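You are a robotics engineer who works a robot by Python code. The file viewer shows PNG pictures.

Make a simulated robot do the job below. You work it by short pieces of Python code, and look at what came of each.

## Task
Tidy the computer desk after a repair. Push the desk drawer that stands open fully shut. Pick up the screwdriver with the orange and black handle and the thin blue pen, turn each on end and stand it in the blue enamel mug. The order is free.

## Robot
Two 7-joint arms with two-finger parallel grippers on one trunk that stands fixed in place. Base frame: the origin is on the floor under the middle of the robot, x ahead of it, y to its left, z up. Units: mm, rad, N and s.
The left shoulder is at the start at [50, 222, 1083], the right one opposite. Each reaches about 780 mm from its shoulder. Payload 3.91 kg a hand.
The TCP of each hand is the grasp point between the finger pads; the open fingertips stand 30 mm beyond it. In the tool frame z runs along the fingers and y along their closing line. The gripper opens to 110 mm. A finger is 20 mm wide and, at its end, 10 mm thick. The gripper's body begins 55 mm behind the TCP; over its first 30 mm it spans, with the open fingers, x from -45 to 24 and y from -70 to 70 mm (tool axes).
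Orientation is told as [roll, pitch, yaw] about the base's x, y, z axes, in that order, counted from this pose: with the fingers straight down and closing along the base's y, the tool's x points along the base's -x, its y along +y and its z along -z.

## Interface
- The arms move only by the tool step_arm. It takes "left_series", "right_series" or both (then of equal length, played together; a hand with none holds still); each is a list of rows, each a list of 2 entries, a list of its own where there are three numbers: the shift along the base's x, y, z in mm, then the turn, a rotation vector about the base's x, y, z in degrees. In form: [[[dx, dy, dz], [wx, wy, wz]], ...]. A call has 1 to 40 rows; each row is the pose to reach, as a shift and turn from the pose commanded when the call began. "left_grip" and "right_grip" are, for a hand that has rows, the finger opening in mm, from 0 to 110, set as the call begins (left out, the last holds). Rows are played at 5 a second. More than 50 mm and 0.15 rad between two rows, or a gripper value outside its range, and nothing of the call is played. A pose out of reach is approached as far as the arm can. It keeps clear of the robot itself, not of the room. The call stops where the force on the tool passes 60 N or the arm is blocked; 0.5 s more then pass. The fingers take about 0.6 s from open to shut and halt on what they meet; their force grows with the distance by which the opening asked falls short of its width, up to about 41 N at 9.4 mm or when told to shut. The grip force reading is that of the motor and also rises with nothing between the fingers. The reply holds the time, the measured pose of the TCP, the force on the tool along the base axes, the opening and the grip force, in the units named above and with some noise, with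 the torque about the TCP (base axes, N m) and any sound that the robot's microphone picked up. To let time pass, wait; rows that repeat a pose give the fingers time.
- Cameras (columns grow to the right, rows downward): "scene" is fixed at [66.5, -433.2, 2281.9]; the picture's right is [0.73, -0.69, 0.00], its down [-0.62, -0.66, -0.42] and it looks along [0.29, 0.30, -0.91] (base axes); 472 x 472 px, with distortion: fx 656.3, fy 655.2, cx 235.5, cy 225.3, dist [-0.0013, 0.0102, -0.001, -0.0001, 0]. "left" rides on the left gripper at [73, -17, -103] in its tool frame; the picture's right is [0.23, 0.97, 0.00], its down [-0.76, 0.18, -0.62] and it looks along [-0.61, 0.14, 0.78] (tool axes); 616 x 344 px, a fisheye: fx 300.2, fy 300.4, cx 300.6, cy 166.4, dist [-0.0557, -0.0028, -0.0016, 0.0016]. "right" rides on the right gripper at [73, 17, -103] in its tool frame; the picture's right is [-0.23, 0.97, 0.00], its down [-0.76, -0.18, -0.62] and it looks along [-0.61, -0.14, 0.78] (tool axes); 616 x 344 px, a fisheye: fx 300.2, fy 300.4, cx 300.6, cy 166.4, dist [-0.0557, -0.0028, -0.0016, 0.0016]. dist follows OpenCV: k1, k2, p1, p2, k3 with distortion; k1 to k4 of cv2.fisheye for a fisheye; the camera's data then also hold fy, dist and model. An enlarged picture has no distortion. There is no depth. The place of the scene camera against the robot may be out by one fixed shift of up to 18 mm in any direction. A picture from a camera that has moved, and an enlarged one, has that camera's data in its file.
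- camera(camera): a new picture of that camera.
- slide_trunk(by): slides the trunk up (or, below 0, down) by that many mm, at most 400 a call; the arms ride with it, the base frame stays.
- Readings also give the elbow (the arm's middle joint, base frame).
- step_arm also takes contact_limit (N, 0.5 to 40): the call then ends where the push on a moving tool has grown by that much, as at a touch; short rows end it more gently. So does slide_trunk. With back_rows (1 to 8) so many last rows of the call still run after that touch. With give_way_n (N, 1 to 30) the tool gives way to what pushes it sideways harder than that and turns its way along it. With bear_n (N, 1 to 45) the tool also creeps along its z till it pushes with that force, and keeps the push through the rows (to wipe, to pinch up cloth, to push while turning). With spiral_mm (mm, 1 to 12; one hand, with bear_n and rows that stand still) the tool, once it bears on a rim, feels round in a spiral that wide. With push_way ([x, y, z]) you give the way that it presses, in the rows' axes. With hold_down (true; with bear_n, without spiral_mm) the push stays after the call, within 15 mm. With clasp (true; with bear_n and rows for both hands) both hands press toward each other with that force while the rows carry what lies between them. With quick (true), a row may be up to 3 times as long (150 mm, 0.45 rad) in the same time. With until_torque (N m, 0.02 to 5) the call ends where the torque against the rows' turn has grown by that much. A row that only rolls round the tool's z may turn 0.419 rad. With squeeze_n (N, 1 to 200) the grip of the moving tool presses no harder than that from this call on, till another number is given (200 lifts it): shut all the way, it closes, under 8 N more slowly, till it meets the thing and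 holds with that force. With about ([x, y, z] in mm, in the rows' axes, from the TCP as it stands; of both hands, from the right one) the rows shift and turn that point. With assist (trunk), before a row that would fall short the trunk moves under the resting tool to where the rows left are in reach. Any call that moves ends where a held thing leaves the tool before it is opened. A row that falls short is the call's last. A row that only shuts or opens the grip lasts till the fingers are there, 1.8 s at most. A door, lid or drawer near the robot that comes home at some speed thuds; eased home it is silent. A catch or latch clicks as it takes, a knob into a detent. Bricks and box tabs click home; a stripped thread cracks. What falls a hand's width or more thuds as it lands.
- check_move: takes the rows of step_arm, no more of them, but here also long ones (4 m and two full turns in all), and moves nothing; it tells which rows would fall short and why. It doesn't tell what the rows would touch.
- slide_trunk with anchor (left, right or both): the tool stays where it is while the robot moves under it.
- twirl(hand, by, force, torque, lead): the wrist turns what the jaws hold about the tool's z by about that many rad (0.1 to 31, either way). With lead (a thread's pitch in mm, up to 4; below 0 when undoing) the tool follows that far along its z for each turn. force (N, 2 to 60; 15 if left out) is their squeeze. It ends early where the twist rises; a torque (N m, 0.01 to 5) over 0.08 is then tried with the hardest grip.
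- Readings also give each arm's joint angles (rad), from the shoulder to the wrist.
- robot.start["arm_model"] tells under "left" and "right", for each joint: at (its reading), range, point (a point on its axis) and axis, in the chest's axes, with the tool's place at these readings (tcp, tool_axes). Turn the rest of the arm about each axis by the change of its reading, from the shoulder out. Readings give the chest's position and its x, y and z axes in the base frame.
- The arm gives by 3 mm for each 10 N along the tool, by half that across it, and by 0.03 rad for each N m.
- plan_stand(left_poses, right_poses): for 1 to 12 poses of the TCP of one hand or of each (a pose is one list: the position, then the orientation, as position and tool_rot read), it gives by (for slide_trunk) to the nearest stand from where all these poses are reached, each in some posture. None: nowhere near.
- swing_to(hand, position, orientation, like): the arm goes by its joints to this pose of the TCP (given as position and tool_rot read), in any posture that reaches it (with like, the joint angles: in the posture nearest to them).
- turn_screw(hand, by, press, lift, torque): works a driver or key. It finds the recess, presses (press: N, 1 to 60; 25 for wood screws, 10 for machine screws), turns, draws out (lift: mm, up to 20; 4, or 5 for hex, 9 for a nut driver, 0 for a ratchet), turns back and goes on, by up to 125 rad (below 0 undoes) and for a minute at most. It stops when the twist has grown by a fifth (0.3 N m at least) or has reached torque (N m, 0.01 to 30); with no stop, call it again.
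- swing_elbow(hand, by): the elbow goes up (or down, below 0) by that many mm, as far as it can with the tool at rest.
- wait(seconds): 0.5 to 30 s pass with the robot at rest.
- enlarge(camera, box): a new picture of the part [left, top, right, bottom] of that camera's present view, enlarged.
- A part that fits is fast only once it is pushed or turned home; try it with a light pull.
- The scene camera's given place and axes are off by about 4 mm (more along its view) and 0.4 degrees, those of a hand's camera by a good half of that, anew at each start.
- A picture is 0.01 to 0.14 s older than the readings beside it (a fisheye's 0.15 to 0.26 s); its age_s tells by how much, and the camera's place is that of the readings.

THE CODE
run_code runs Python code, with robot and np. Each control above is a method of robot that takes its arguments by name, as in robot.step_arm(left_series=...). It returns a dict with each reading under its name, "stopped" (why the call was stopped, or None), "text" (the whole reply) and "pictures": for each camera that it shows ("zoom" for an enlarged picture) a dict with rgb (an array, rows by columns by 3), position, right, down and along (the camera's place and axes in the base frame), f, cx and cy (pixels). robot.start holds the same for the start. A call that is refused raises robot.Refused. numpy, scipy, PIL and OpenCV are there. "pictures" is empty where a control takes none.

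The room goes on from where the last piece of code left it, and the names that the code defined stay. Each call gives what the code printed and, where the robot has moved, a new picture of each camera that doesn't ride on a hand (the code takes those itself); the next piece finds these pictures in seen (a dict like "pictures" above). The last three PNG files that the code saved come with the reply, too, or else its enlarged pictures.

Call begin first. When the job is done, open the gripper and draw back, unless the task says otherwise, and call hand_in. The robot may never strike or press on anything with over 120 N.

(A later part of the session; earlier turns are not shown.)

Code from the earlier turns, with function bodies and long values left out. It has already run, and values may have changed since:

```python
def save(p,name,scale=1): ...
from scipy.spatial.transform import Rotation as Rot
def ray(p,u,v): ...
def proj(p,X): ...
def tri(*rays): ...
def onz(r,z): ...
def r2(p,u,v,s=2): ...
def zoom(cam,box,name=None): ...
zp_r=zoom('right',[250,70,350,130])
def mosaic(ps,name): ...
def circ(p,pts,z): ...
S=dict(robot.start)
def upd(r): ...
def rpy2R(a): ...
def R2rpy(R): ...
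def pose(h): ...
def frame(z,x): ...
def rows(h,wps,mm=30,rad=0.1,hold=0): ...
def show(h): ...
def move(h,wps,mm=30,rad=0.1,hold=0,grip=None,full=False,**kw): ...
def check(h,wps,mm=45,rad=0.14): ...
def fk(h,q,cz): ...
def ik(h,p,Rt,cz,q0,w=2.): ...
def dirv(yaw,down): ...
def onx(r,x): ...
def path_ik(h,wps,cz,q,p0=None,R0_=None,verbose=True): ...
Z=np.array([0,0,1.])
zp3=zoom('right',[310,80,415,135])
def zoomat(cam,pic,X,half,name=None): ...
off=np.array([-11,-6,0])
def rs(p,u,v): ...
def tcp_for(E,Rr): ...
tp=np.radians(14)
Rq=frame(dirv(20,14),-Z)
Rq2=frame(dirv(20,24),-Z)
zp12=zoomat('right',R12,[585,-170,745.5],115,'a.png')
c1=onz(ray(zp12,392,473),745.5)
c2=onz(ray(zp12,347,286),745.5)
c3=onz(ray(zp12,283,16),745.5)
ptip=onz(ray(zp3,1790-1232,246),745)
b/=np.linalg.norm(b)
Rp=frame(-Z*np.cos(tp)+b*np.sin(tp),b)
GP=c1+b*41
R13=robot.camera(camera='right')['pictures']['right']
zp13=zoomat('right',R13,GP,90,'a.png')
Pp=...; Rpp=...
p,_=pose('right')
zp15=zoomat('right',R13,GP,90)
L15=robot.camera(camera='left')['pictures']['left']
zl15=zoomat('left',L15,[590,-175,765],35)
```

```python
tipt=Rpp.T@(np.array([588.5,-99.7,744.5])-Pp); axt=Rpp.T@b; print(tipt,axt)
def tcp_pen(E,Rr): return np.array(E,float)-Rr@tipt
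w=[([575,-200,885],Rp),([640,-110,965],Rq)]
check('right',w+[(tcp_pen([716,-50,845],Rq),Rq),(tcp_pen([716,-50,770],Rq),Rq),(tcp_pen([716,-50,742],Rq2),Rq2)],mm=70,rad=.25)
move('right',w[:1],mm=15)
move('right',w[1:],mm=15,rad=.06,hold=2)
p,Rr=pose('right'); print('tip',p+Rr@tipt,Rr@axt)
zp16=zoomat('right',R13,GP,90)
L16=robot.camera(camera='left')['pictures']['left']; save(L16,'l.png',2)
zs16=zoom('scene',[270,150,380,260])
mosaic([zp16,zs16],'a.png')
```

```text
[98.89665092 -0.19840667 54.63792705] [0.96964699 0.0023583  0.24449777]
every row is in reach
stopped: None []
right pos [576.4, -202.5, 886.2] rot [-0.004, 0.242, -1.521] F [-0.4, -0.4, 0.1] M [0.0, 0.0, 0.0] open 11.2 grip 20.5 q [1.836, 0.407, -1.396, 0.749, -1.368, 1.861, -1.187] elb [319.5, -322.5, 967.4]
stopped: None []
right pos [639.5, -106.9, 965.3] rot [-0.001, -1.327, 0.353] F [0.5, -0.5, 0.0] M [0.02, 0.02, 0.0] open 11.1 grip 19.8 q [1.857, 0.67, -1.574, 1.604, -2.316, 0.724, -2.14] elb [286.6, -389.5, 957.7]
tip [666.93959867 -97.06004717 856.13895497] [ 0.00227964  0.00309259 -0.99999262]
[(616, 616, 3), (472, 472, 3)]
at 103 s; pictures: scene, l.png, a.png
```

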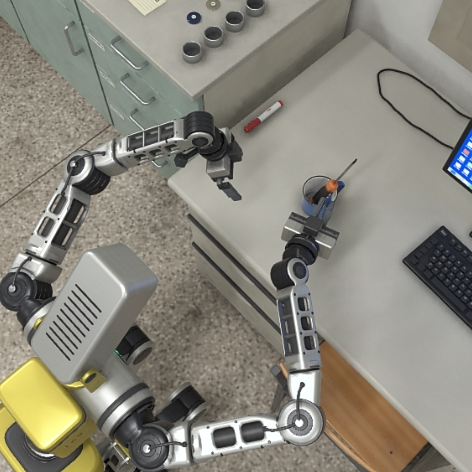

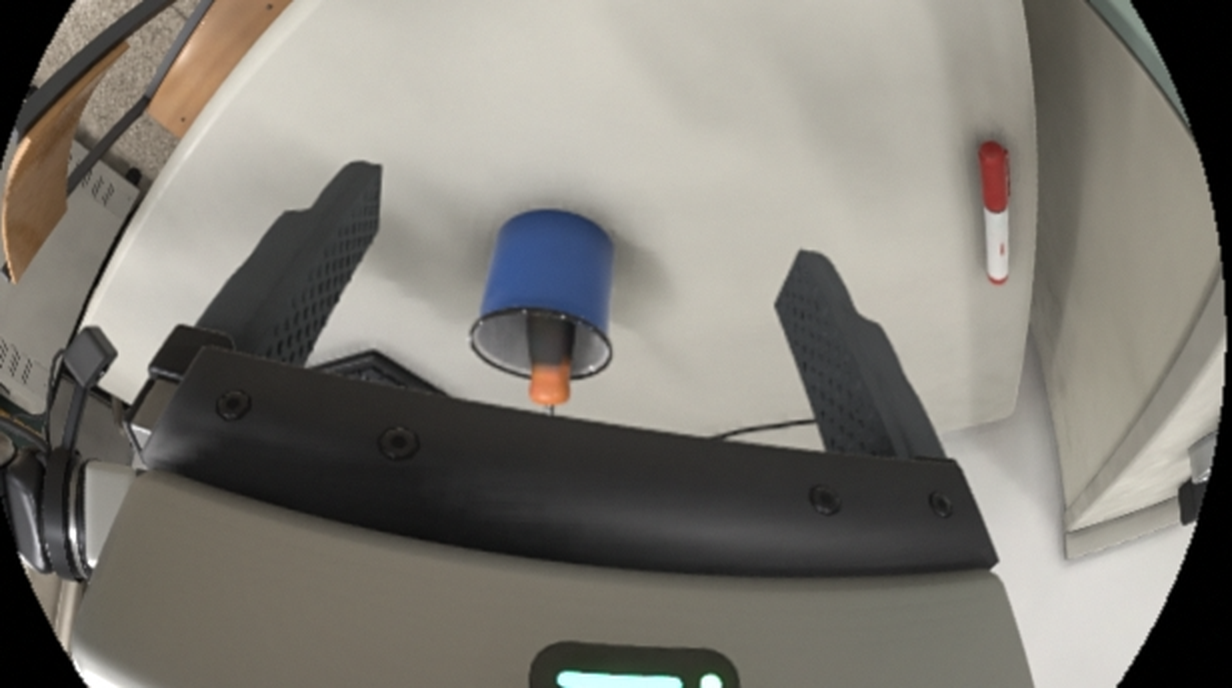

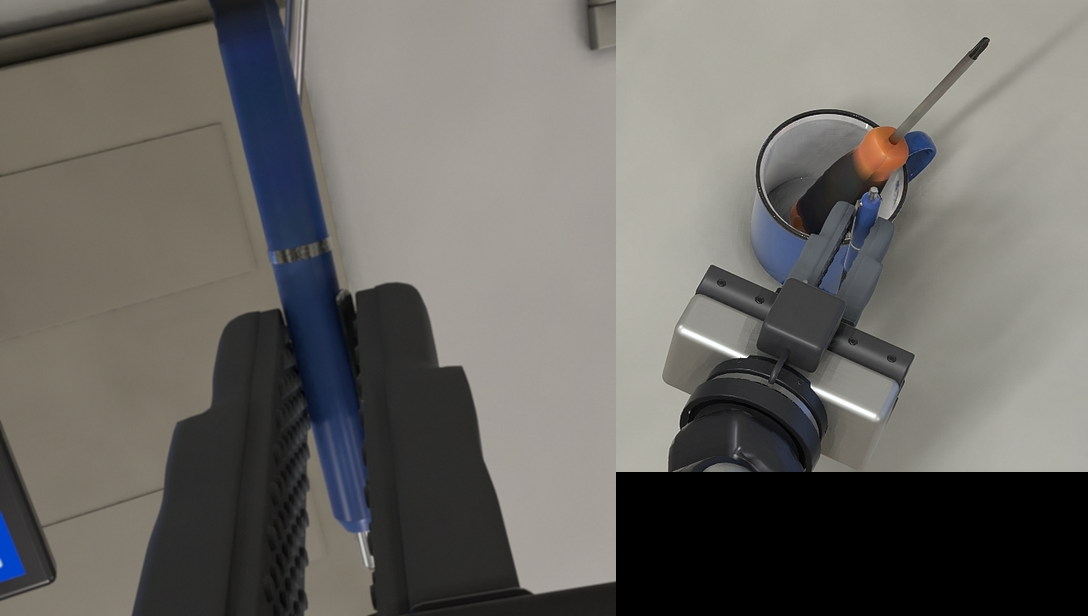

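```python
Rlv2=frame(dirv(-55,56),-Z)
w=[([630,150,935],Rlv2)]
check('left',w); move('left',w,hold=0)
E=np.array([735,-3.5])
ld=dirv(-10,0); Rq3=Rot.from_rotvec(np.cross(Z,ld)*np.radians(13)).as_matrix()@Rq
check('right',[(tcp_pen([*E,850],Rq),Rq),(tcp_pen([*E,790],Rq),Rq),(tcp_pen([*E,760],Rq3),Rq3),(tcp_pen([*E,740],Rq3),Rq3)])
move('right',[(tcp_pen([700,-30,856],Rq),Rq),(tcp_pen([*E,850],Rq),Rq),(tcp_pen([*E,832],Rq),Rq)],mm=10,hold=2)
p,Rr=pose('right'); print('tip',p+Rr@tipt,Rr@axt)
L17=robot.camera(camera='left')['pictures']['left']; save(L17,'l.png',2)
zl17=zoomat('left',L17,[737,-20,830],55)
zs17=zoom('scene',[285,150,360,225])
mosaic([zl17,zs17],'a.png')
print(proj(zl17,p+Rr@tipt),proj(zs17,p+Rr@tipt-off))
```

```text
every row is in reach
stopped: None []
left pos [629.1, 149.3, 934.6] rot [-0.004, -0.599, -0.958] F [-0.2, -0.6, 0.9] M [0.0, 0.0, 0.01] open 109.5 grip 0.1 q [1.805, 0.391, -1.204, 0.789, 1.709, -1.527, -0.494] elb [324.0, 317.6, 962.0]
every row is in reach
stopped: None []
right pos [707.3, -14.7, 939.9] rot [-0.01, -1.332, 0.362] F [0.3, -0.1, -0.9] M [0.01, 0.02, 0.01] open 11.1 grip 20.5 q [1.775, 0.276, -1.588, 1.141, -2.377, 0.63, -2.142] elb [337.2, -284.8, 948.6]
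tip [735.3300791   -4.88172726 830.88712835] [ 0.00771518  0.00282888 -0.99996624]
[(616, 616, 3), (472, 472, 3)]
[364.37522253 312.90637917] [182.36256628 209.53900412]
at 108 s; pictures: scene, l.png, a.png
```

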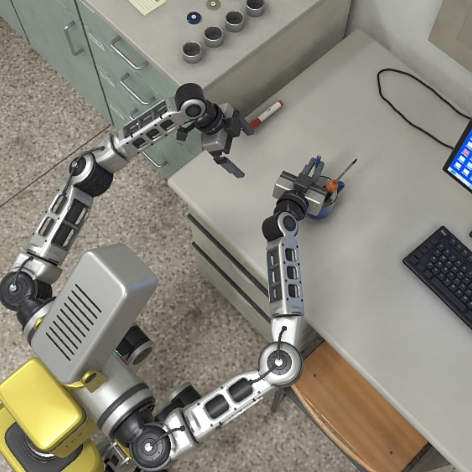

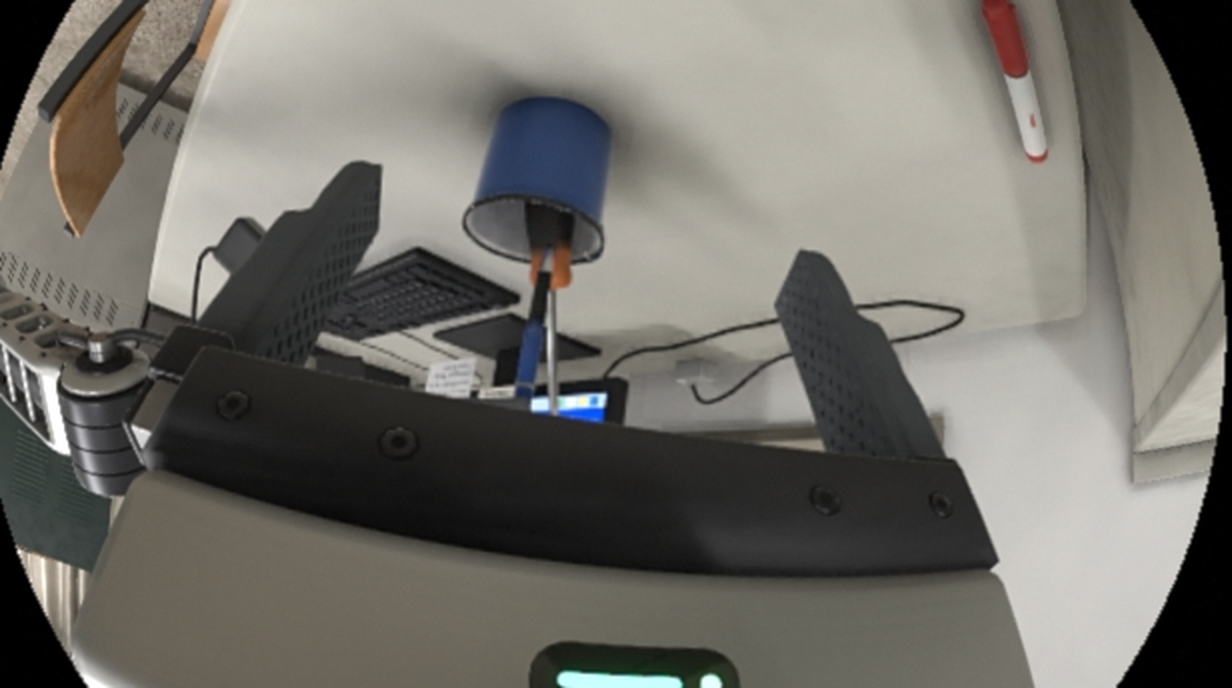

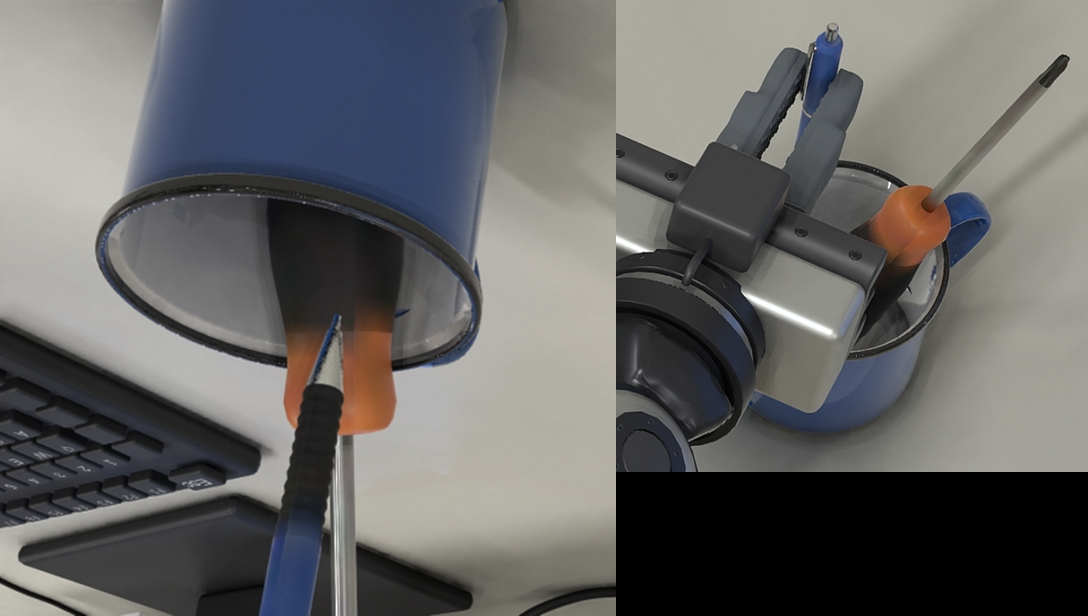

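```python
rim17=[(101,250),(120,211),(170,189),(240,184),(330,197),(420,238),(476,295),(460,347),(420,362),(240,351),(150,308)]
print('mug by left',circ(zl17,rim17,817),circ(zl17,rim17,819))
print('tip by left',onz(ray(zl17,339,313),831))
print('click by scene',onz(rs(zs17,833-616,27),831+143),'pred',p+Rr@(tipt-143*axt))
R17=robot.camera(camera='right')['pictures']['right']; save(R17,'r.png',2)
zr17=zoom('right',[170,0,400,60]); save(zr17,'a.png'); print(proj(zr17,p+Rr@tipt))
```

```text
mug by left (array([735.6, -32.8]), np.float64(43.3), np.float64(0.53)) (array([733.2, -29.5]), np.float64(42.7), np.float64(0.52))
tip by left [732.4  -9.8 831. ]
click by scene [732.5  -3.6 974. ] pred [734.22680781  -5.28625649 973.88230011]
[216.86427869 -28.68627375]
at 108 s; pictures: r.png, a.png
```

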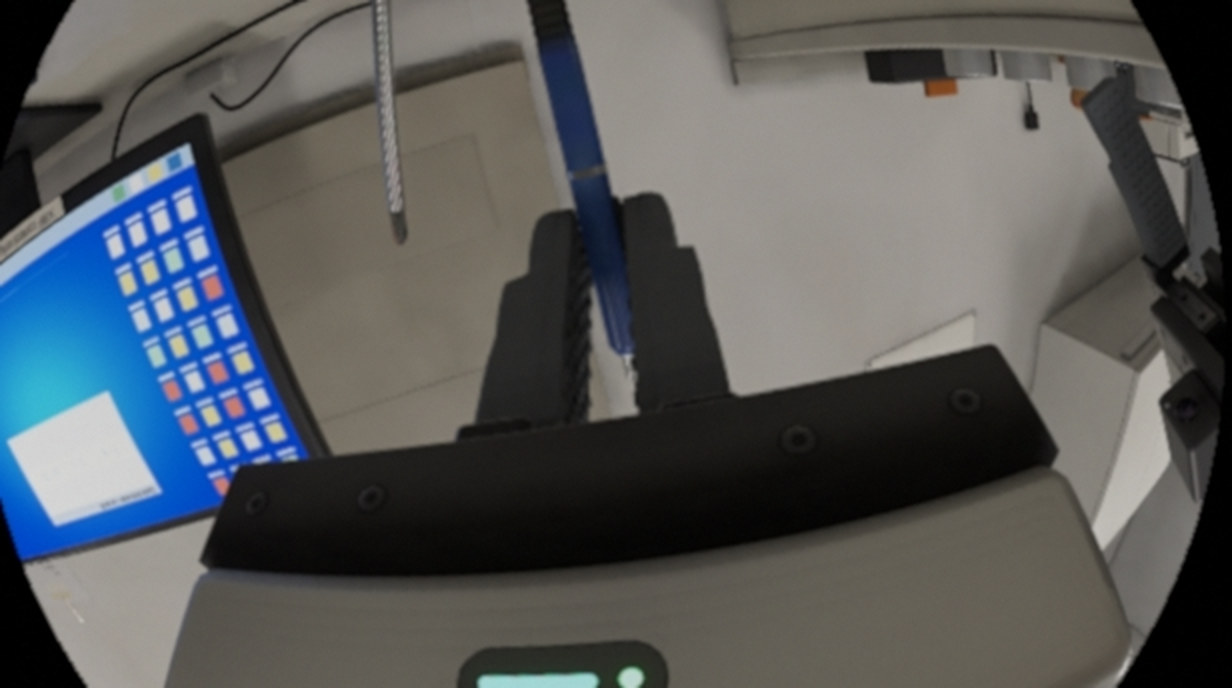

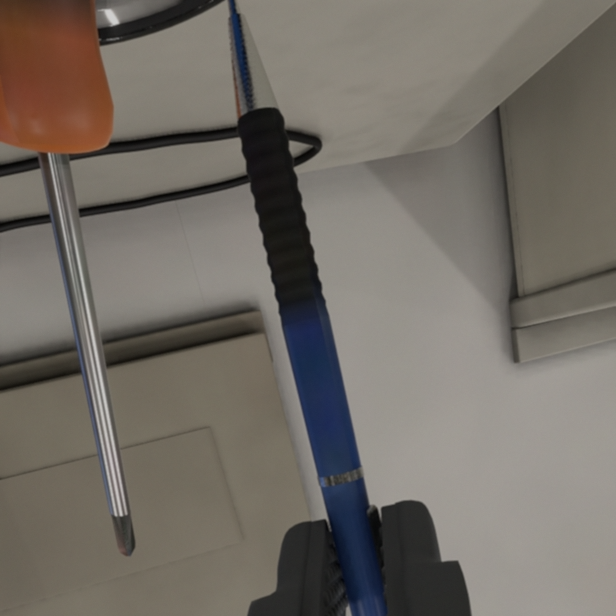

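```python
E=np.array([736,-2.5])
move('right',[(tcp_pen([*E,828],Rq),Rq),(tcp_pen([*E,785],Rq),Rq)],mm=4,contact_limit=2.5)
p,Rr=pose('right'); print('tip',p+Rr@tipt,Rr@axt)
zl18=zoomat('left',L17,[737,-20,830],55)
zs18=zoom('scene',[285,150,360,225])
zr18=zoom('right',[170,0,400,120])
mosaic([zl18,zs18,zr18],'a.png')
```

```text
stopped: None []
right pos [710.7, -13.8, 896.1] rot [0.021, -1.328, 0.329] F [0.3, -0.4, -0.3] M [0.01, 0.0, -0.03] open 11.1 grip 20.4 q [1.686, 0.284, -1.59, 1.168, -2.519, 0.609, -2.04] elb [338.7, -285.1, 924.4]
tip [738.07573259  -3.45097819 786.96999948] [ 0.00146486  0.00841656 -0.99996351]
[(616, 616, 3), (472, 472, 3), (616, 616, 3)]
at 111 s; pictures: scene, a.png
```

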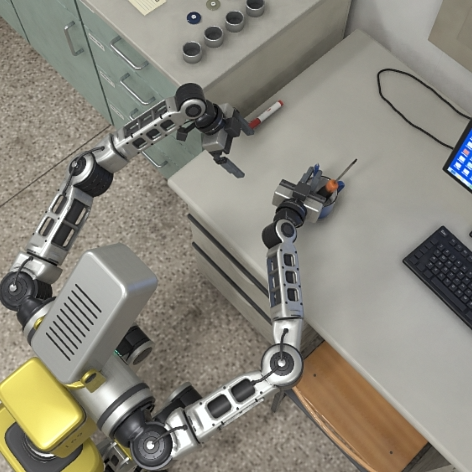

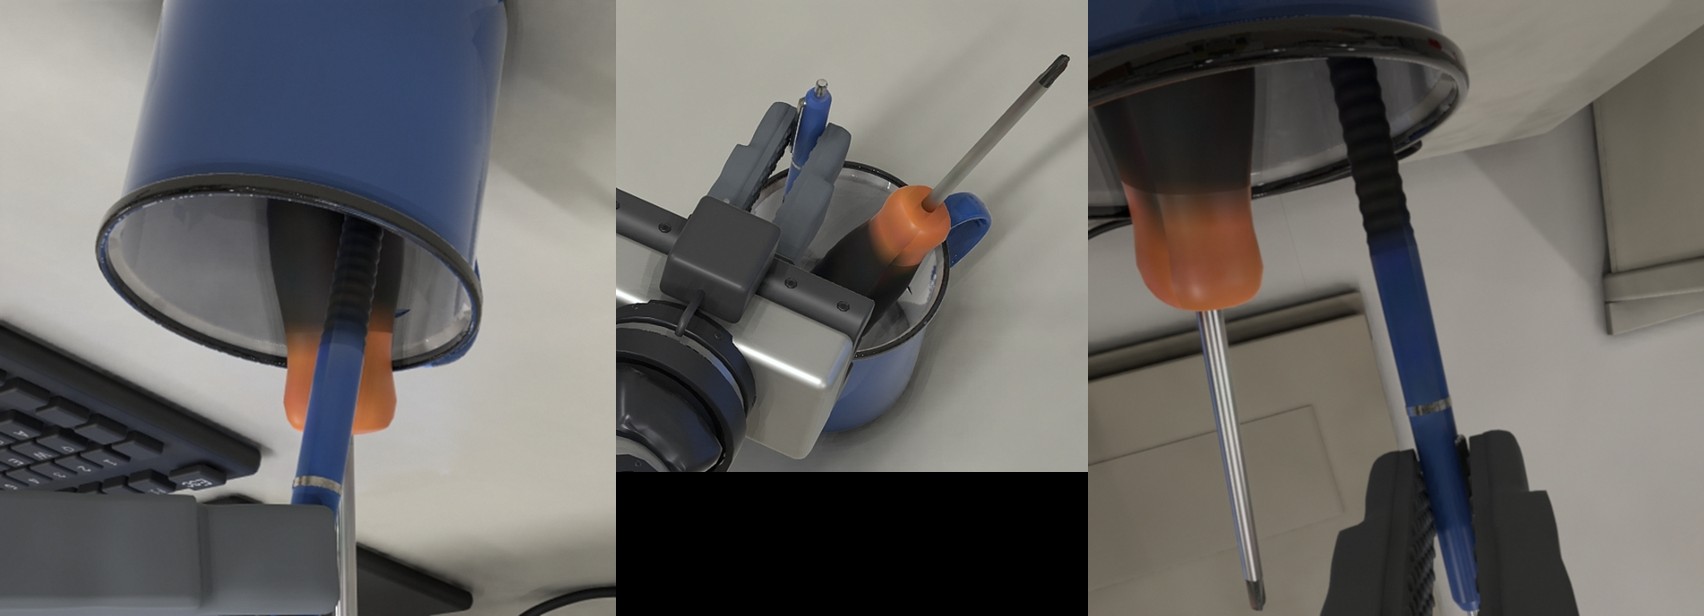

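```python
E=np.array([734.5,-2.5])
move('right',[(tcp_pen([*E,758],Rq3),Rq3)],mm=3,rad=.025,contact_limit=2.5)
p,Rr=pose('right'); print('tip',p+Rr@tipt,Rr@axt)
if not S['stopped']:
    move('right',[(tcp_pen([*E,741],Rq3),Rq3)],mm=1,contact_limit=2.2)
p,Rr=pose('right'); print('tip',p+Rr@tipt,Rr@axt)
zl18=zoomat('left',L17,[737,-20,830],55)
zs18=zoom('scene',[285,150,360,225])
zr18=zoom('right',[170,20,400,200])
mosaic([zl18,zs18,zr18],'a.png')
```

```text
stopped: None []
right pos [731.3, -15.1, 868.0] rot [0.248, -1.117, 0.117] F [0.3, 0.1, 0.2] M [0.02, 0.01, -0.01] open 11.1 grip 20.2 q [1.698, 0.185, -1.604, 0.915, -2.025, 0.606, -2.398] elb [343.9, -258.8, 930.1]
tip [734.02241753  -1.46961929 755.8719876 ] [-0.21838562  0.03706247 -0.9751585 ]
stopped: None []
right pos [730.5, -17.1, 854.9] rot [0.255, -1.117, 0.103] F [-0.6, 0.2, 1.5] M [0.03, -0.05, 0.01] open 11.1 grip 20.1 q [1.677, 0.192, -1.614, 0.923, -2.058, 0.588, -2.363] elb [342.0, -256.2, 922.0]
tip [733.29095726  -3.14892597 742.81312257] [-0.21841044  0.04172006 -0.97496478]
[(616, 616, 3), (472, 472, 3), (616, 616, 3)]
at 117 s; pictures: scene, a.png
```

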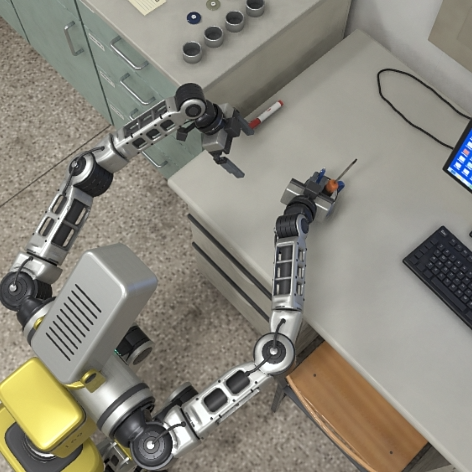

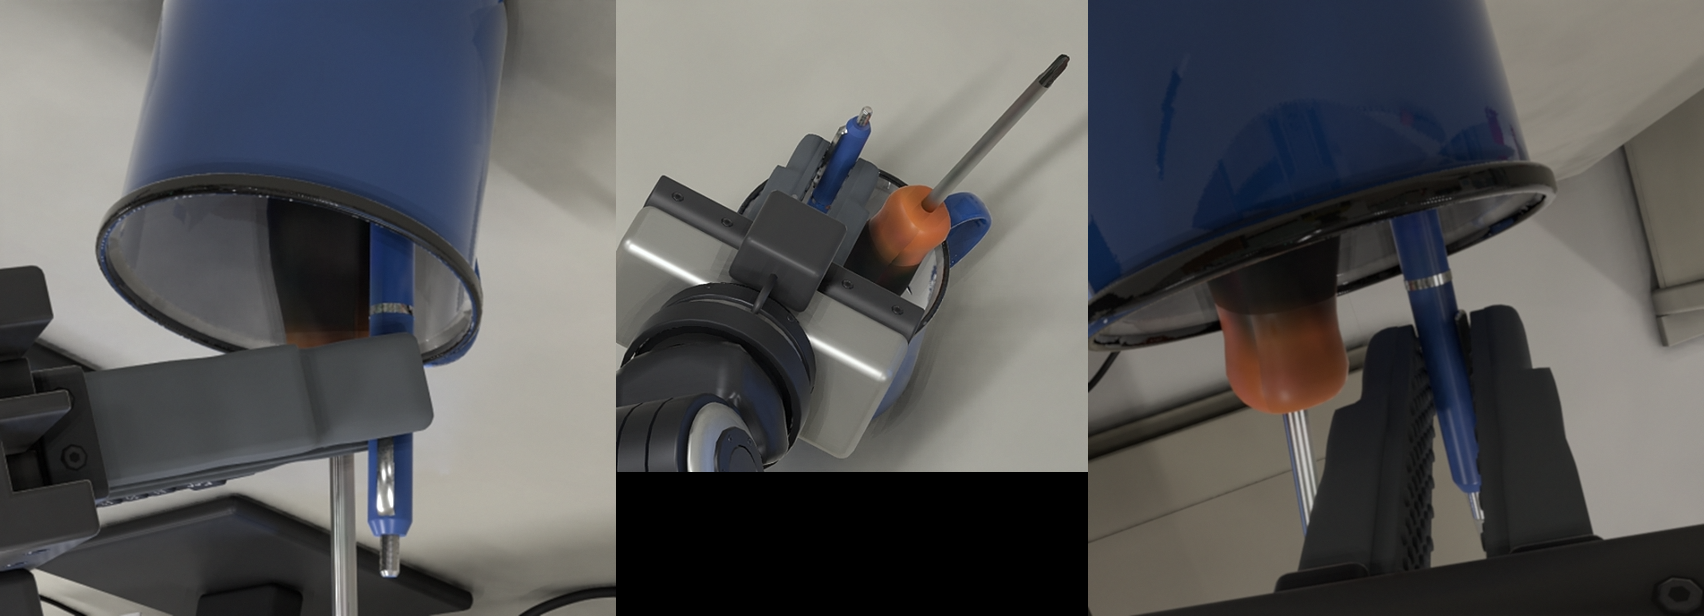

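```python
move('right',[(None,None)],grip=19,hold=6)
zl18=zoomat('left',L17,[737,-20,830],55)
zs18=zoom('scene',[285,150,360,225])
zr18=zoom('right',[170,20,400,200])
mosaic([zl18,zs18,zr18],'a.png')
```

```text
stopped: None []
right pos [731.6, -16.4, 854.4] rot [0.255, -1.117, 0.103] F [-0.1, 0.3, -0.1] M [-0.01, -0.05, -0.01] open 19.1 grip 0.0 q [1.677, 0.194, -1.614, 0.927, -2.061, 0.586, -2.36] elb [345.0, -261.0, 918.0]
[(616, 616, 3), (472, 472, 3), (616, 616, 3)]
at 119 s; pictures: scene, a.png
```

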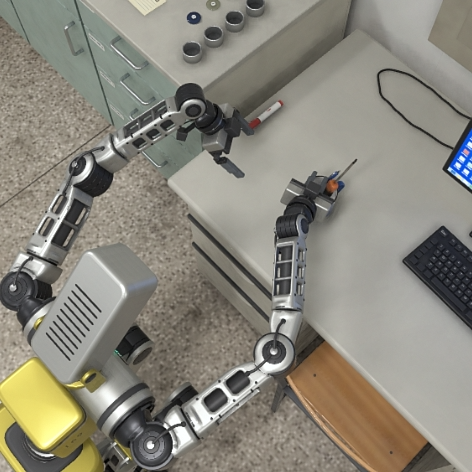

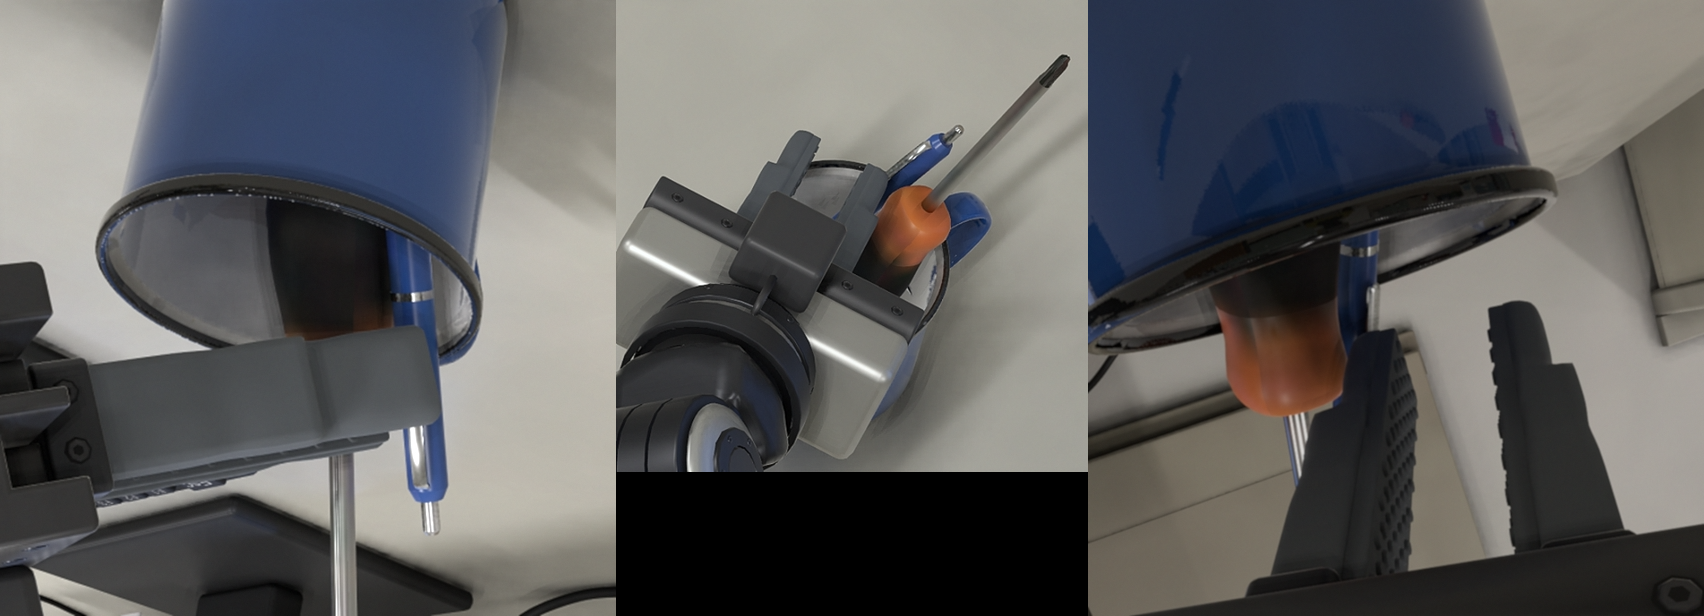

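```python
p,Rr=pose('right')
move('right',[(p-Rr[:,2]*45+Z*6,Rr)],mm=5,contact_limit=3)
w=[([600,-120,920],Rq3),([520,-230,960],frame(dirv(15,50),-Z))]
check('right',w); move('right',w,mm=20,rad=.08)
move('right',[(None,None)],grip=110,hold=3)
za=zoomat('left',L17,[745,-25,840],80); zb=zoom('scene',[288,150,366,228])
r=upd(robot.wait(seconds=5)); print([l for l in r['text'].split('\n') if 'heard' in l])
zc=zoom('scene',[288,150,366,228])
mosaic([za,zb,zc],'a.png')
```

```text
stopped: None []
right pos [693.0, -33.2, 880.0] rot [0.255, -1.117, 0.103] F [0.1, -0.5, 0.2] M [0.01, -0.03, 0.03] open 19.1 grip 0.0 q [1.751, 0.342, -1.635, 1.206, -2.138, 0.677, -2.197] elb [333.4, -304.0, 942.0]
every row is in reach
stopped: None []
right pos [519.7, -229.8, 958.5] rot [0.001, -0.694, 0.265] F [0.0, -0.5, -0.7] M [-0.01, -0.01, 0.01] open 19.1 grip 0.0 q [2.128, 0.932, -1.585, 1.712, -1.536, 1.354, -2.581] elb [215.4, -446.7, 994.3]
stopped: None []
right pos [519.7, -229.5, 958.6] rot [0.001, -0.693, 0.265] F [0.4, 0.2, -1.3] M [-0.02, -0.02, 0.04] open 109.5 grip 0.2 q [2.128, 0.932, -1.585, 1.712, -1.536, 1.354, -2.581] elb [219.2, -446.7, 992.0]
[]
[(616, 616, 3), (472, 472, 3), (472, 472, 3)]
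at 131 s; pictures: scene, a.png
```

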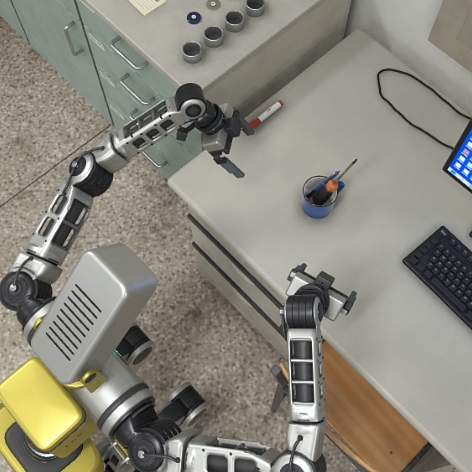

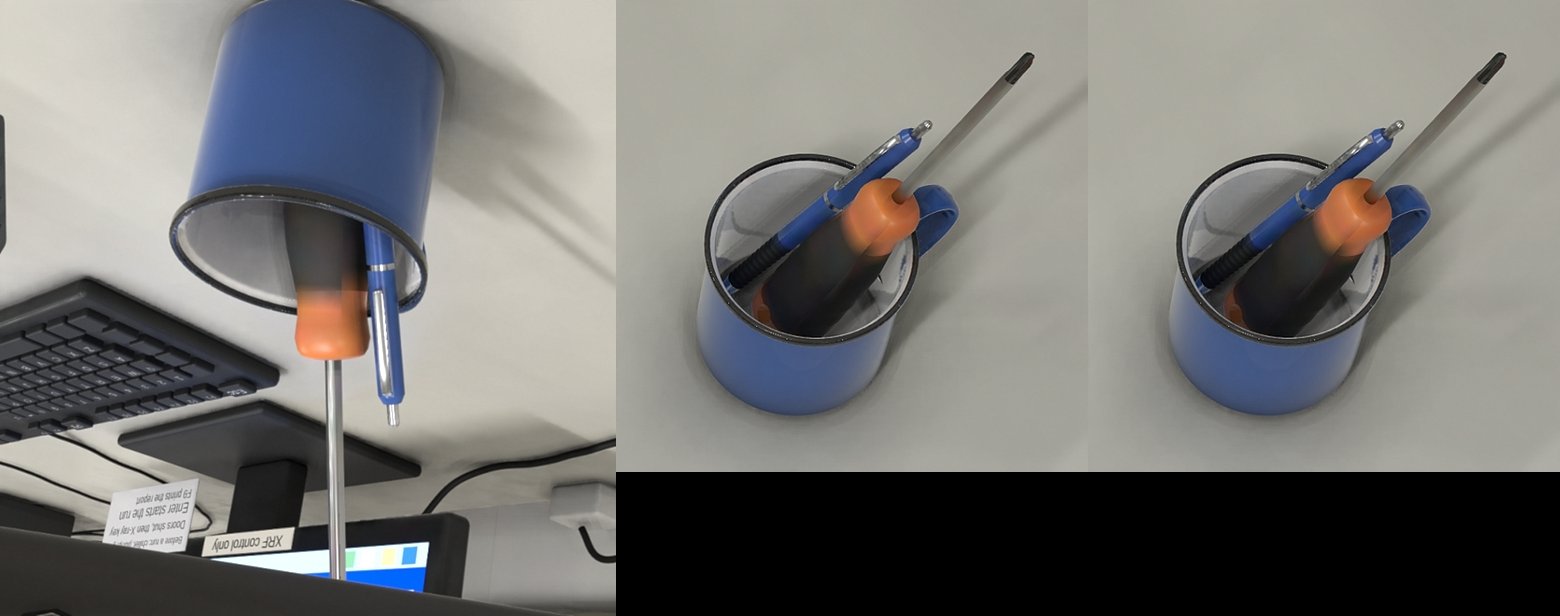

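```python
ck=tri(ray(za,394,423),rs(zb,927-616,125)); rg=tri(ray(za,381,267),rs(zb,829-616,200))
d=ck[0]-rg[0]; print(ck,rg,'pen lean',np.degrees(np.arccos(d[2]/np.linalg.norm(d))), 'tip',ck[0]-143*d/np.linalg.norm(d))
w=[([470,200,980],frame(dirv(-25,65),-Z))]
check('left',w); move('left',w,mm=20,hold=1)
w=[([440,-230,980],frame(dirv(10,70),-Z))]
check('right',w); move('right',w,mm=20,hold=1)
zd=zoom('scene',[170,190,330,370])
Rl_=robot.camera(camera='right')['pictures']['right']
ze=zoomat('right',Rl_,[530,0,520],110)
zf=zoom('scene',[288,150,366,228])
mosaic([zd,ze,zf],'a.png')
```

```text
(array([791.5, -33. , 858.9]), [2.3, 2.3]) (array([758.9, -16.1, 814.3]), [1.6, 1.6]) pen lean 39.46537535470829 tip [710.80603632   8.83214681 748.50273681]
every row is in reach
stopped: None []
left pos [471.6, 201.8, 979.9] rot [0.0, -0.437, -0.439] F [1.9, 0.3, 0.1] M [0.01, -0.03, 0.01] open 109.5 grip 0.0 q [1.997, 0.789, -1.257, 1.6, 1.724, -1.768, 0.45] elb [249.2, 419.3, 987.4]
every row is in reach
stopped: None []
right pos [440.5, -228.3, 981.3] rot [-0.005, -0.35, 0.167] F [-0.2, 0.3, 0.2] M [0.03, -0.03, -0.02] open 109.5 grip 0.0 q [2.25, 0.853, -1.552, 1.665, -1.286, 1.777, -2.447] elb [213.5, -437.7, 1019.5]
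[(472, 472, 3), (616, 616, 3), (472, 472, 3)]
at 135 s; pictures: scene, a.png
```

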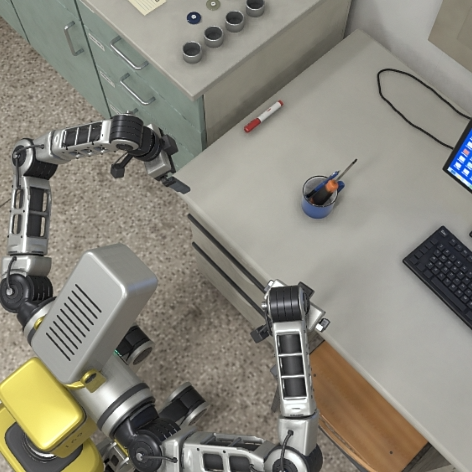

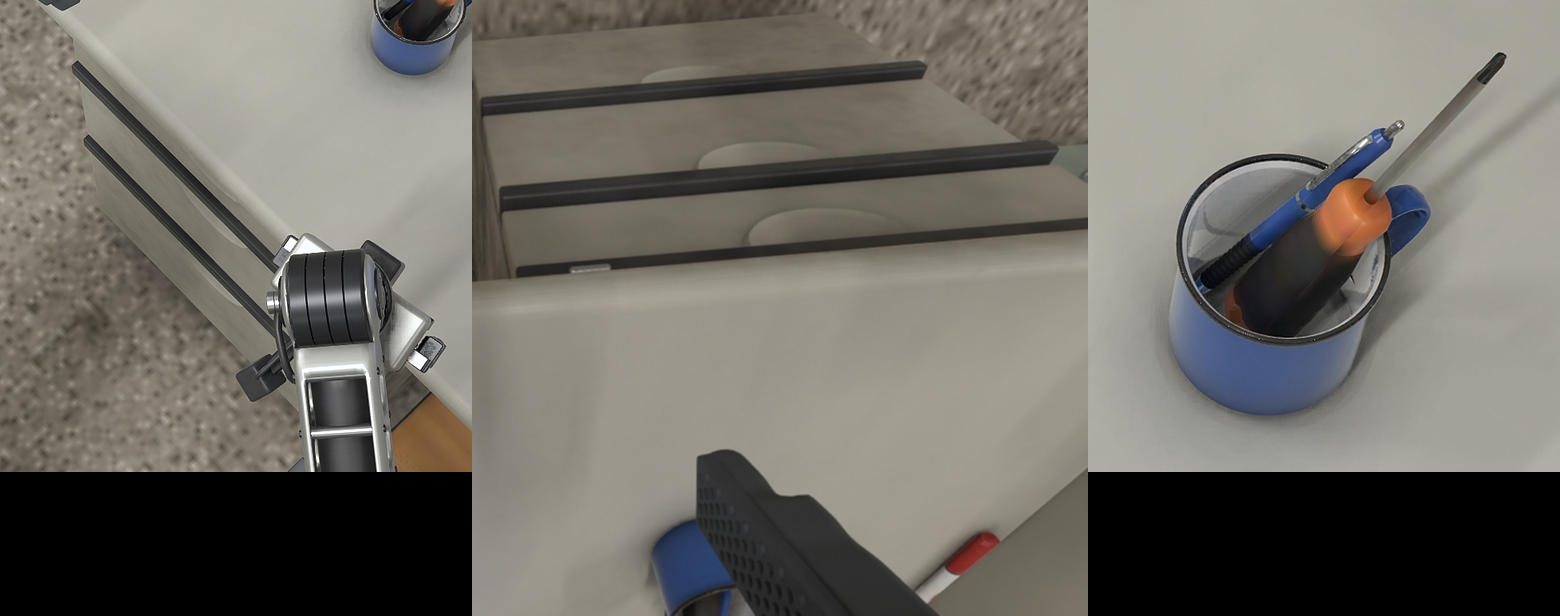

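Request:
hand_in()

```text
Handed in.
```

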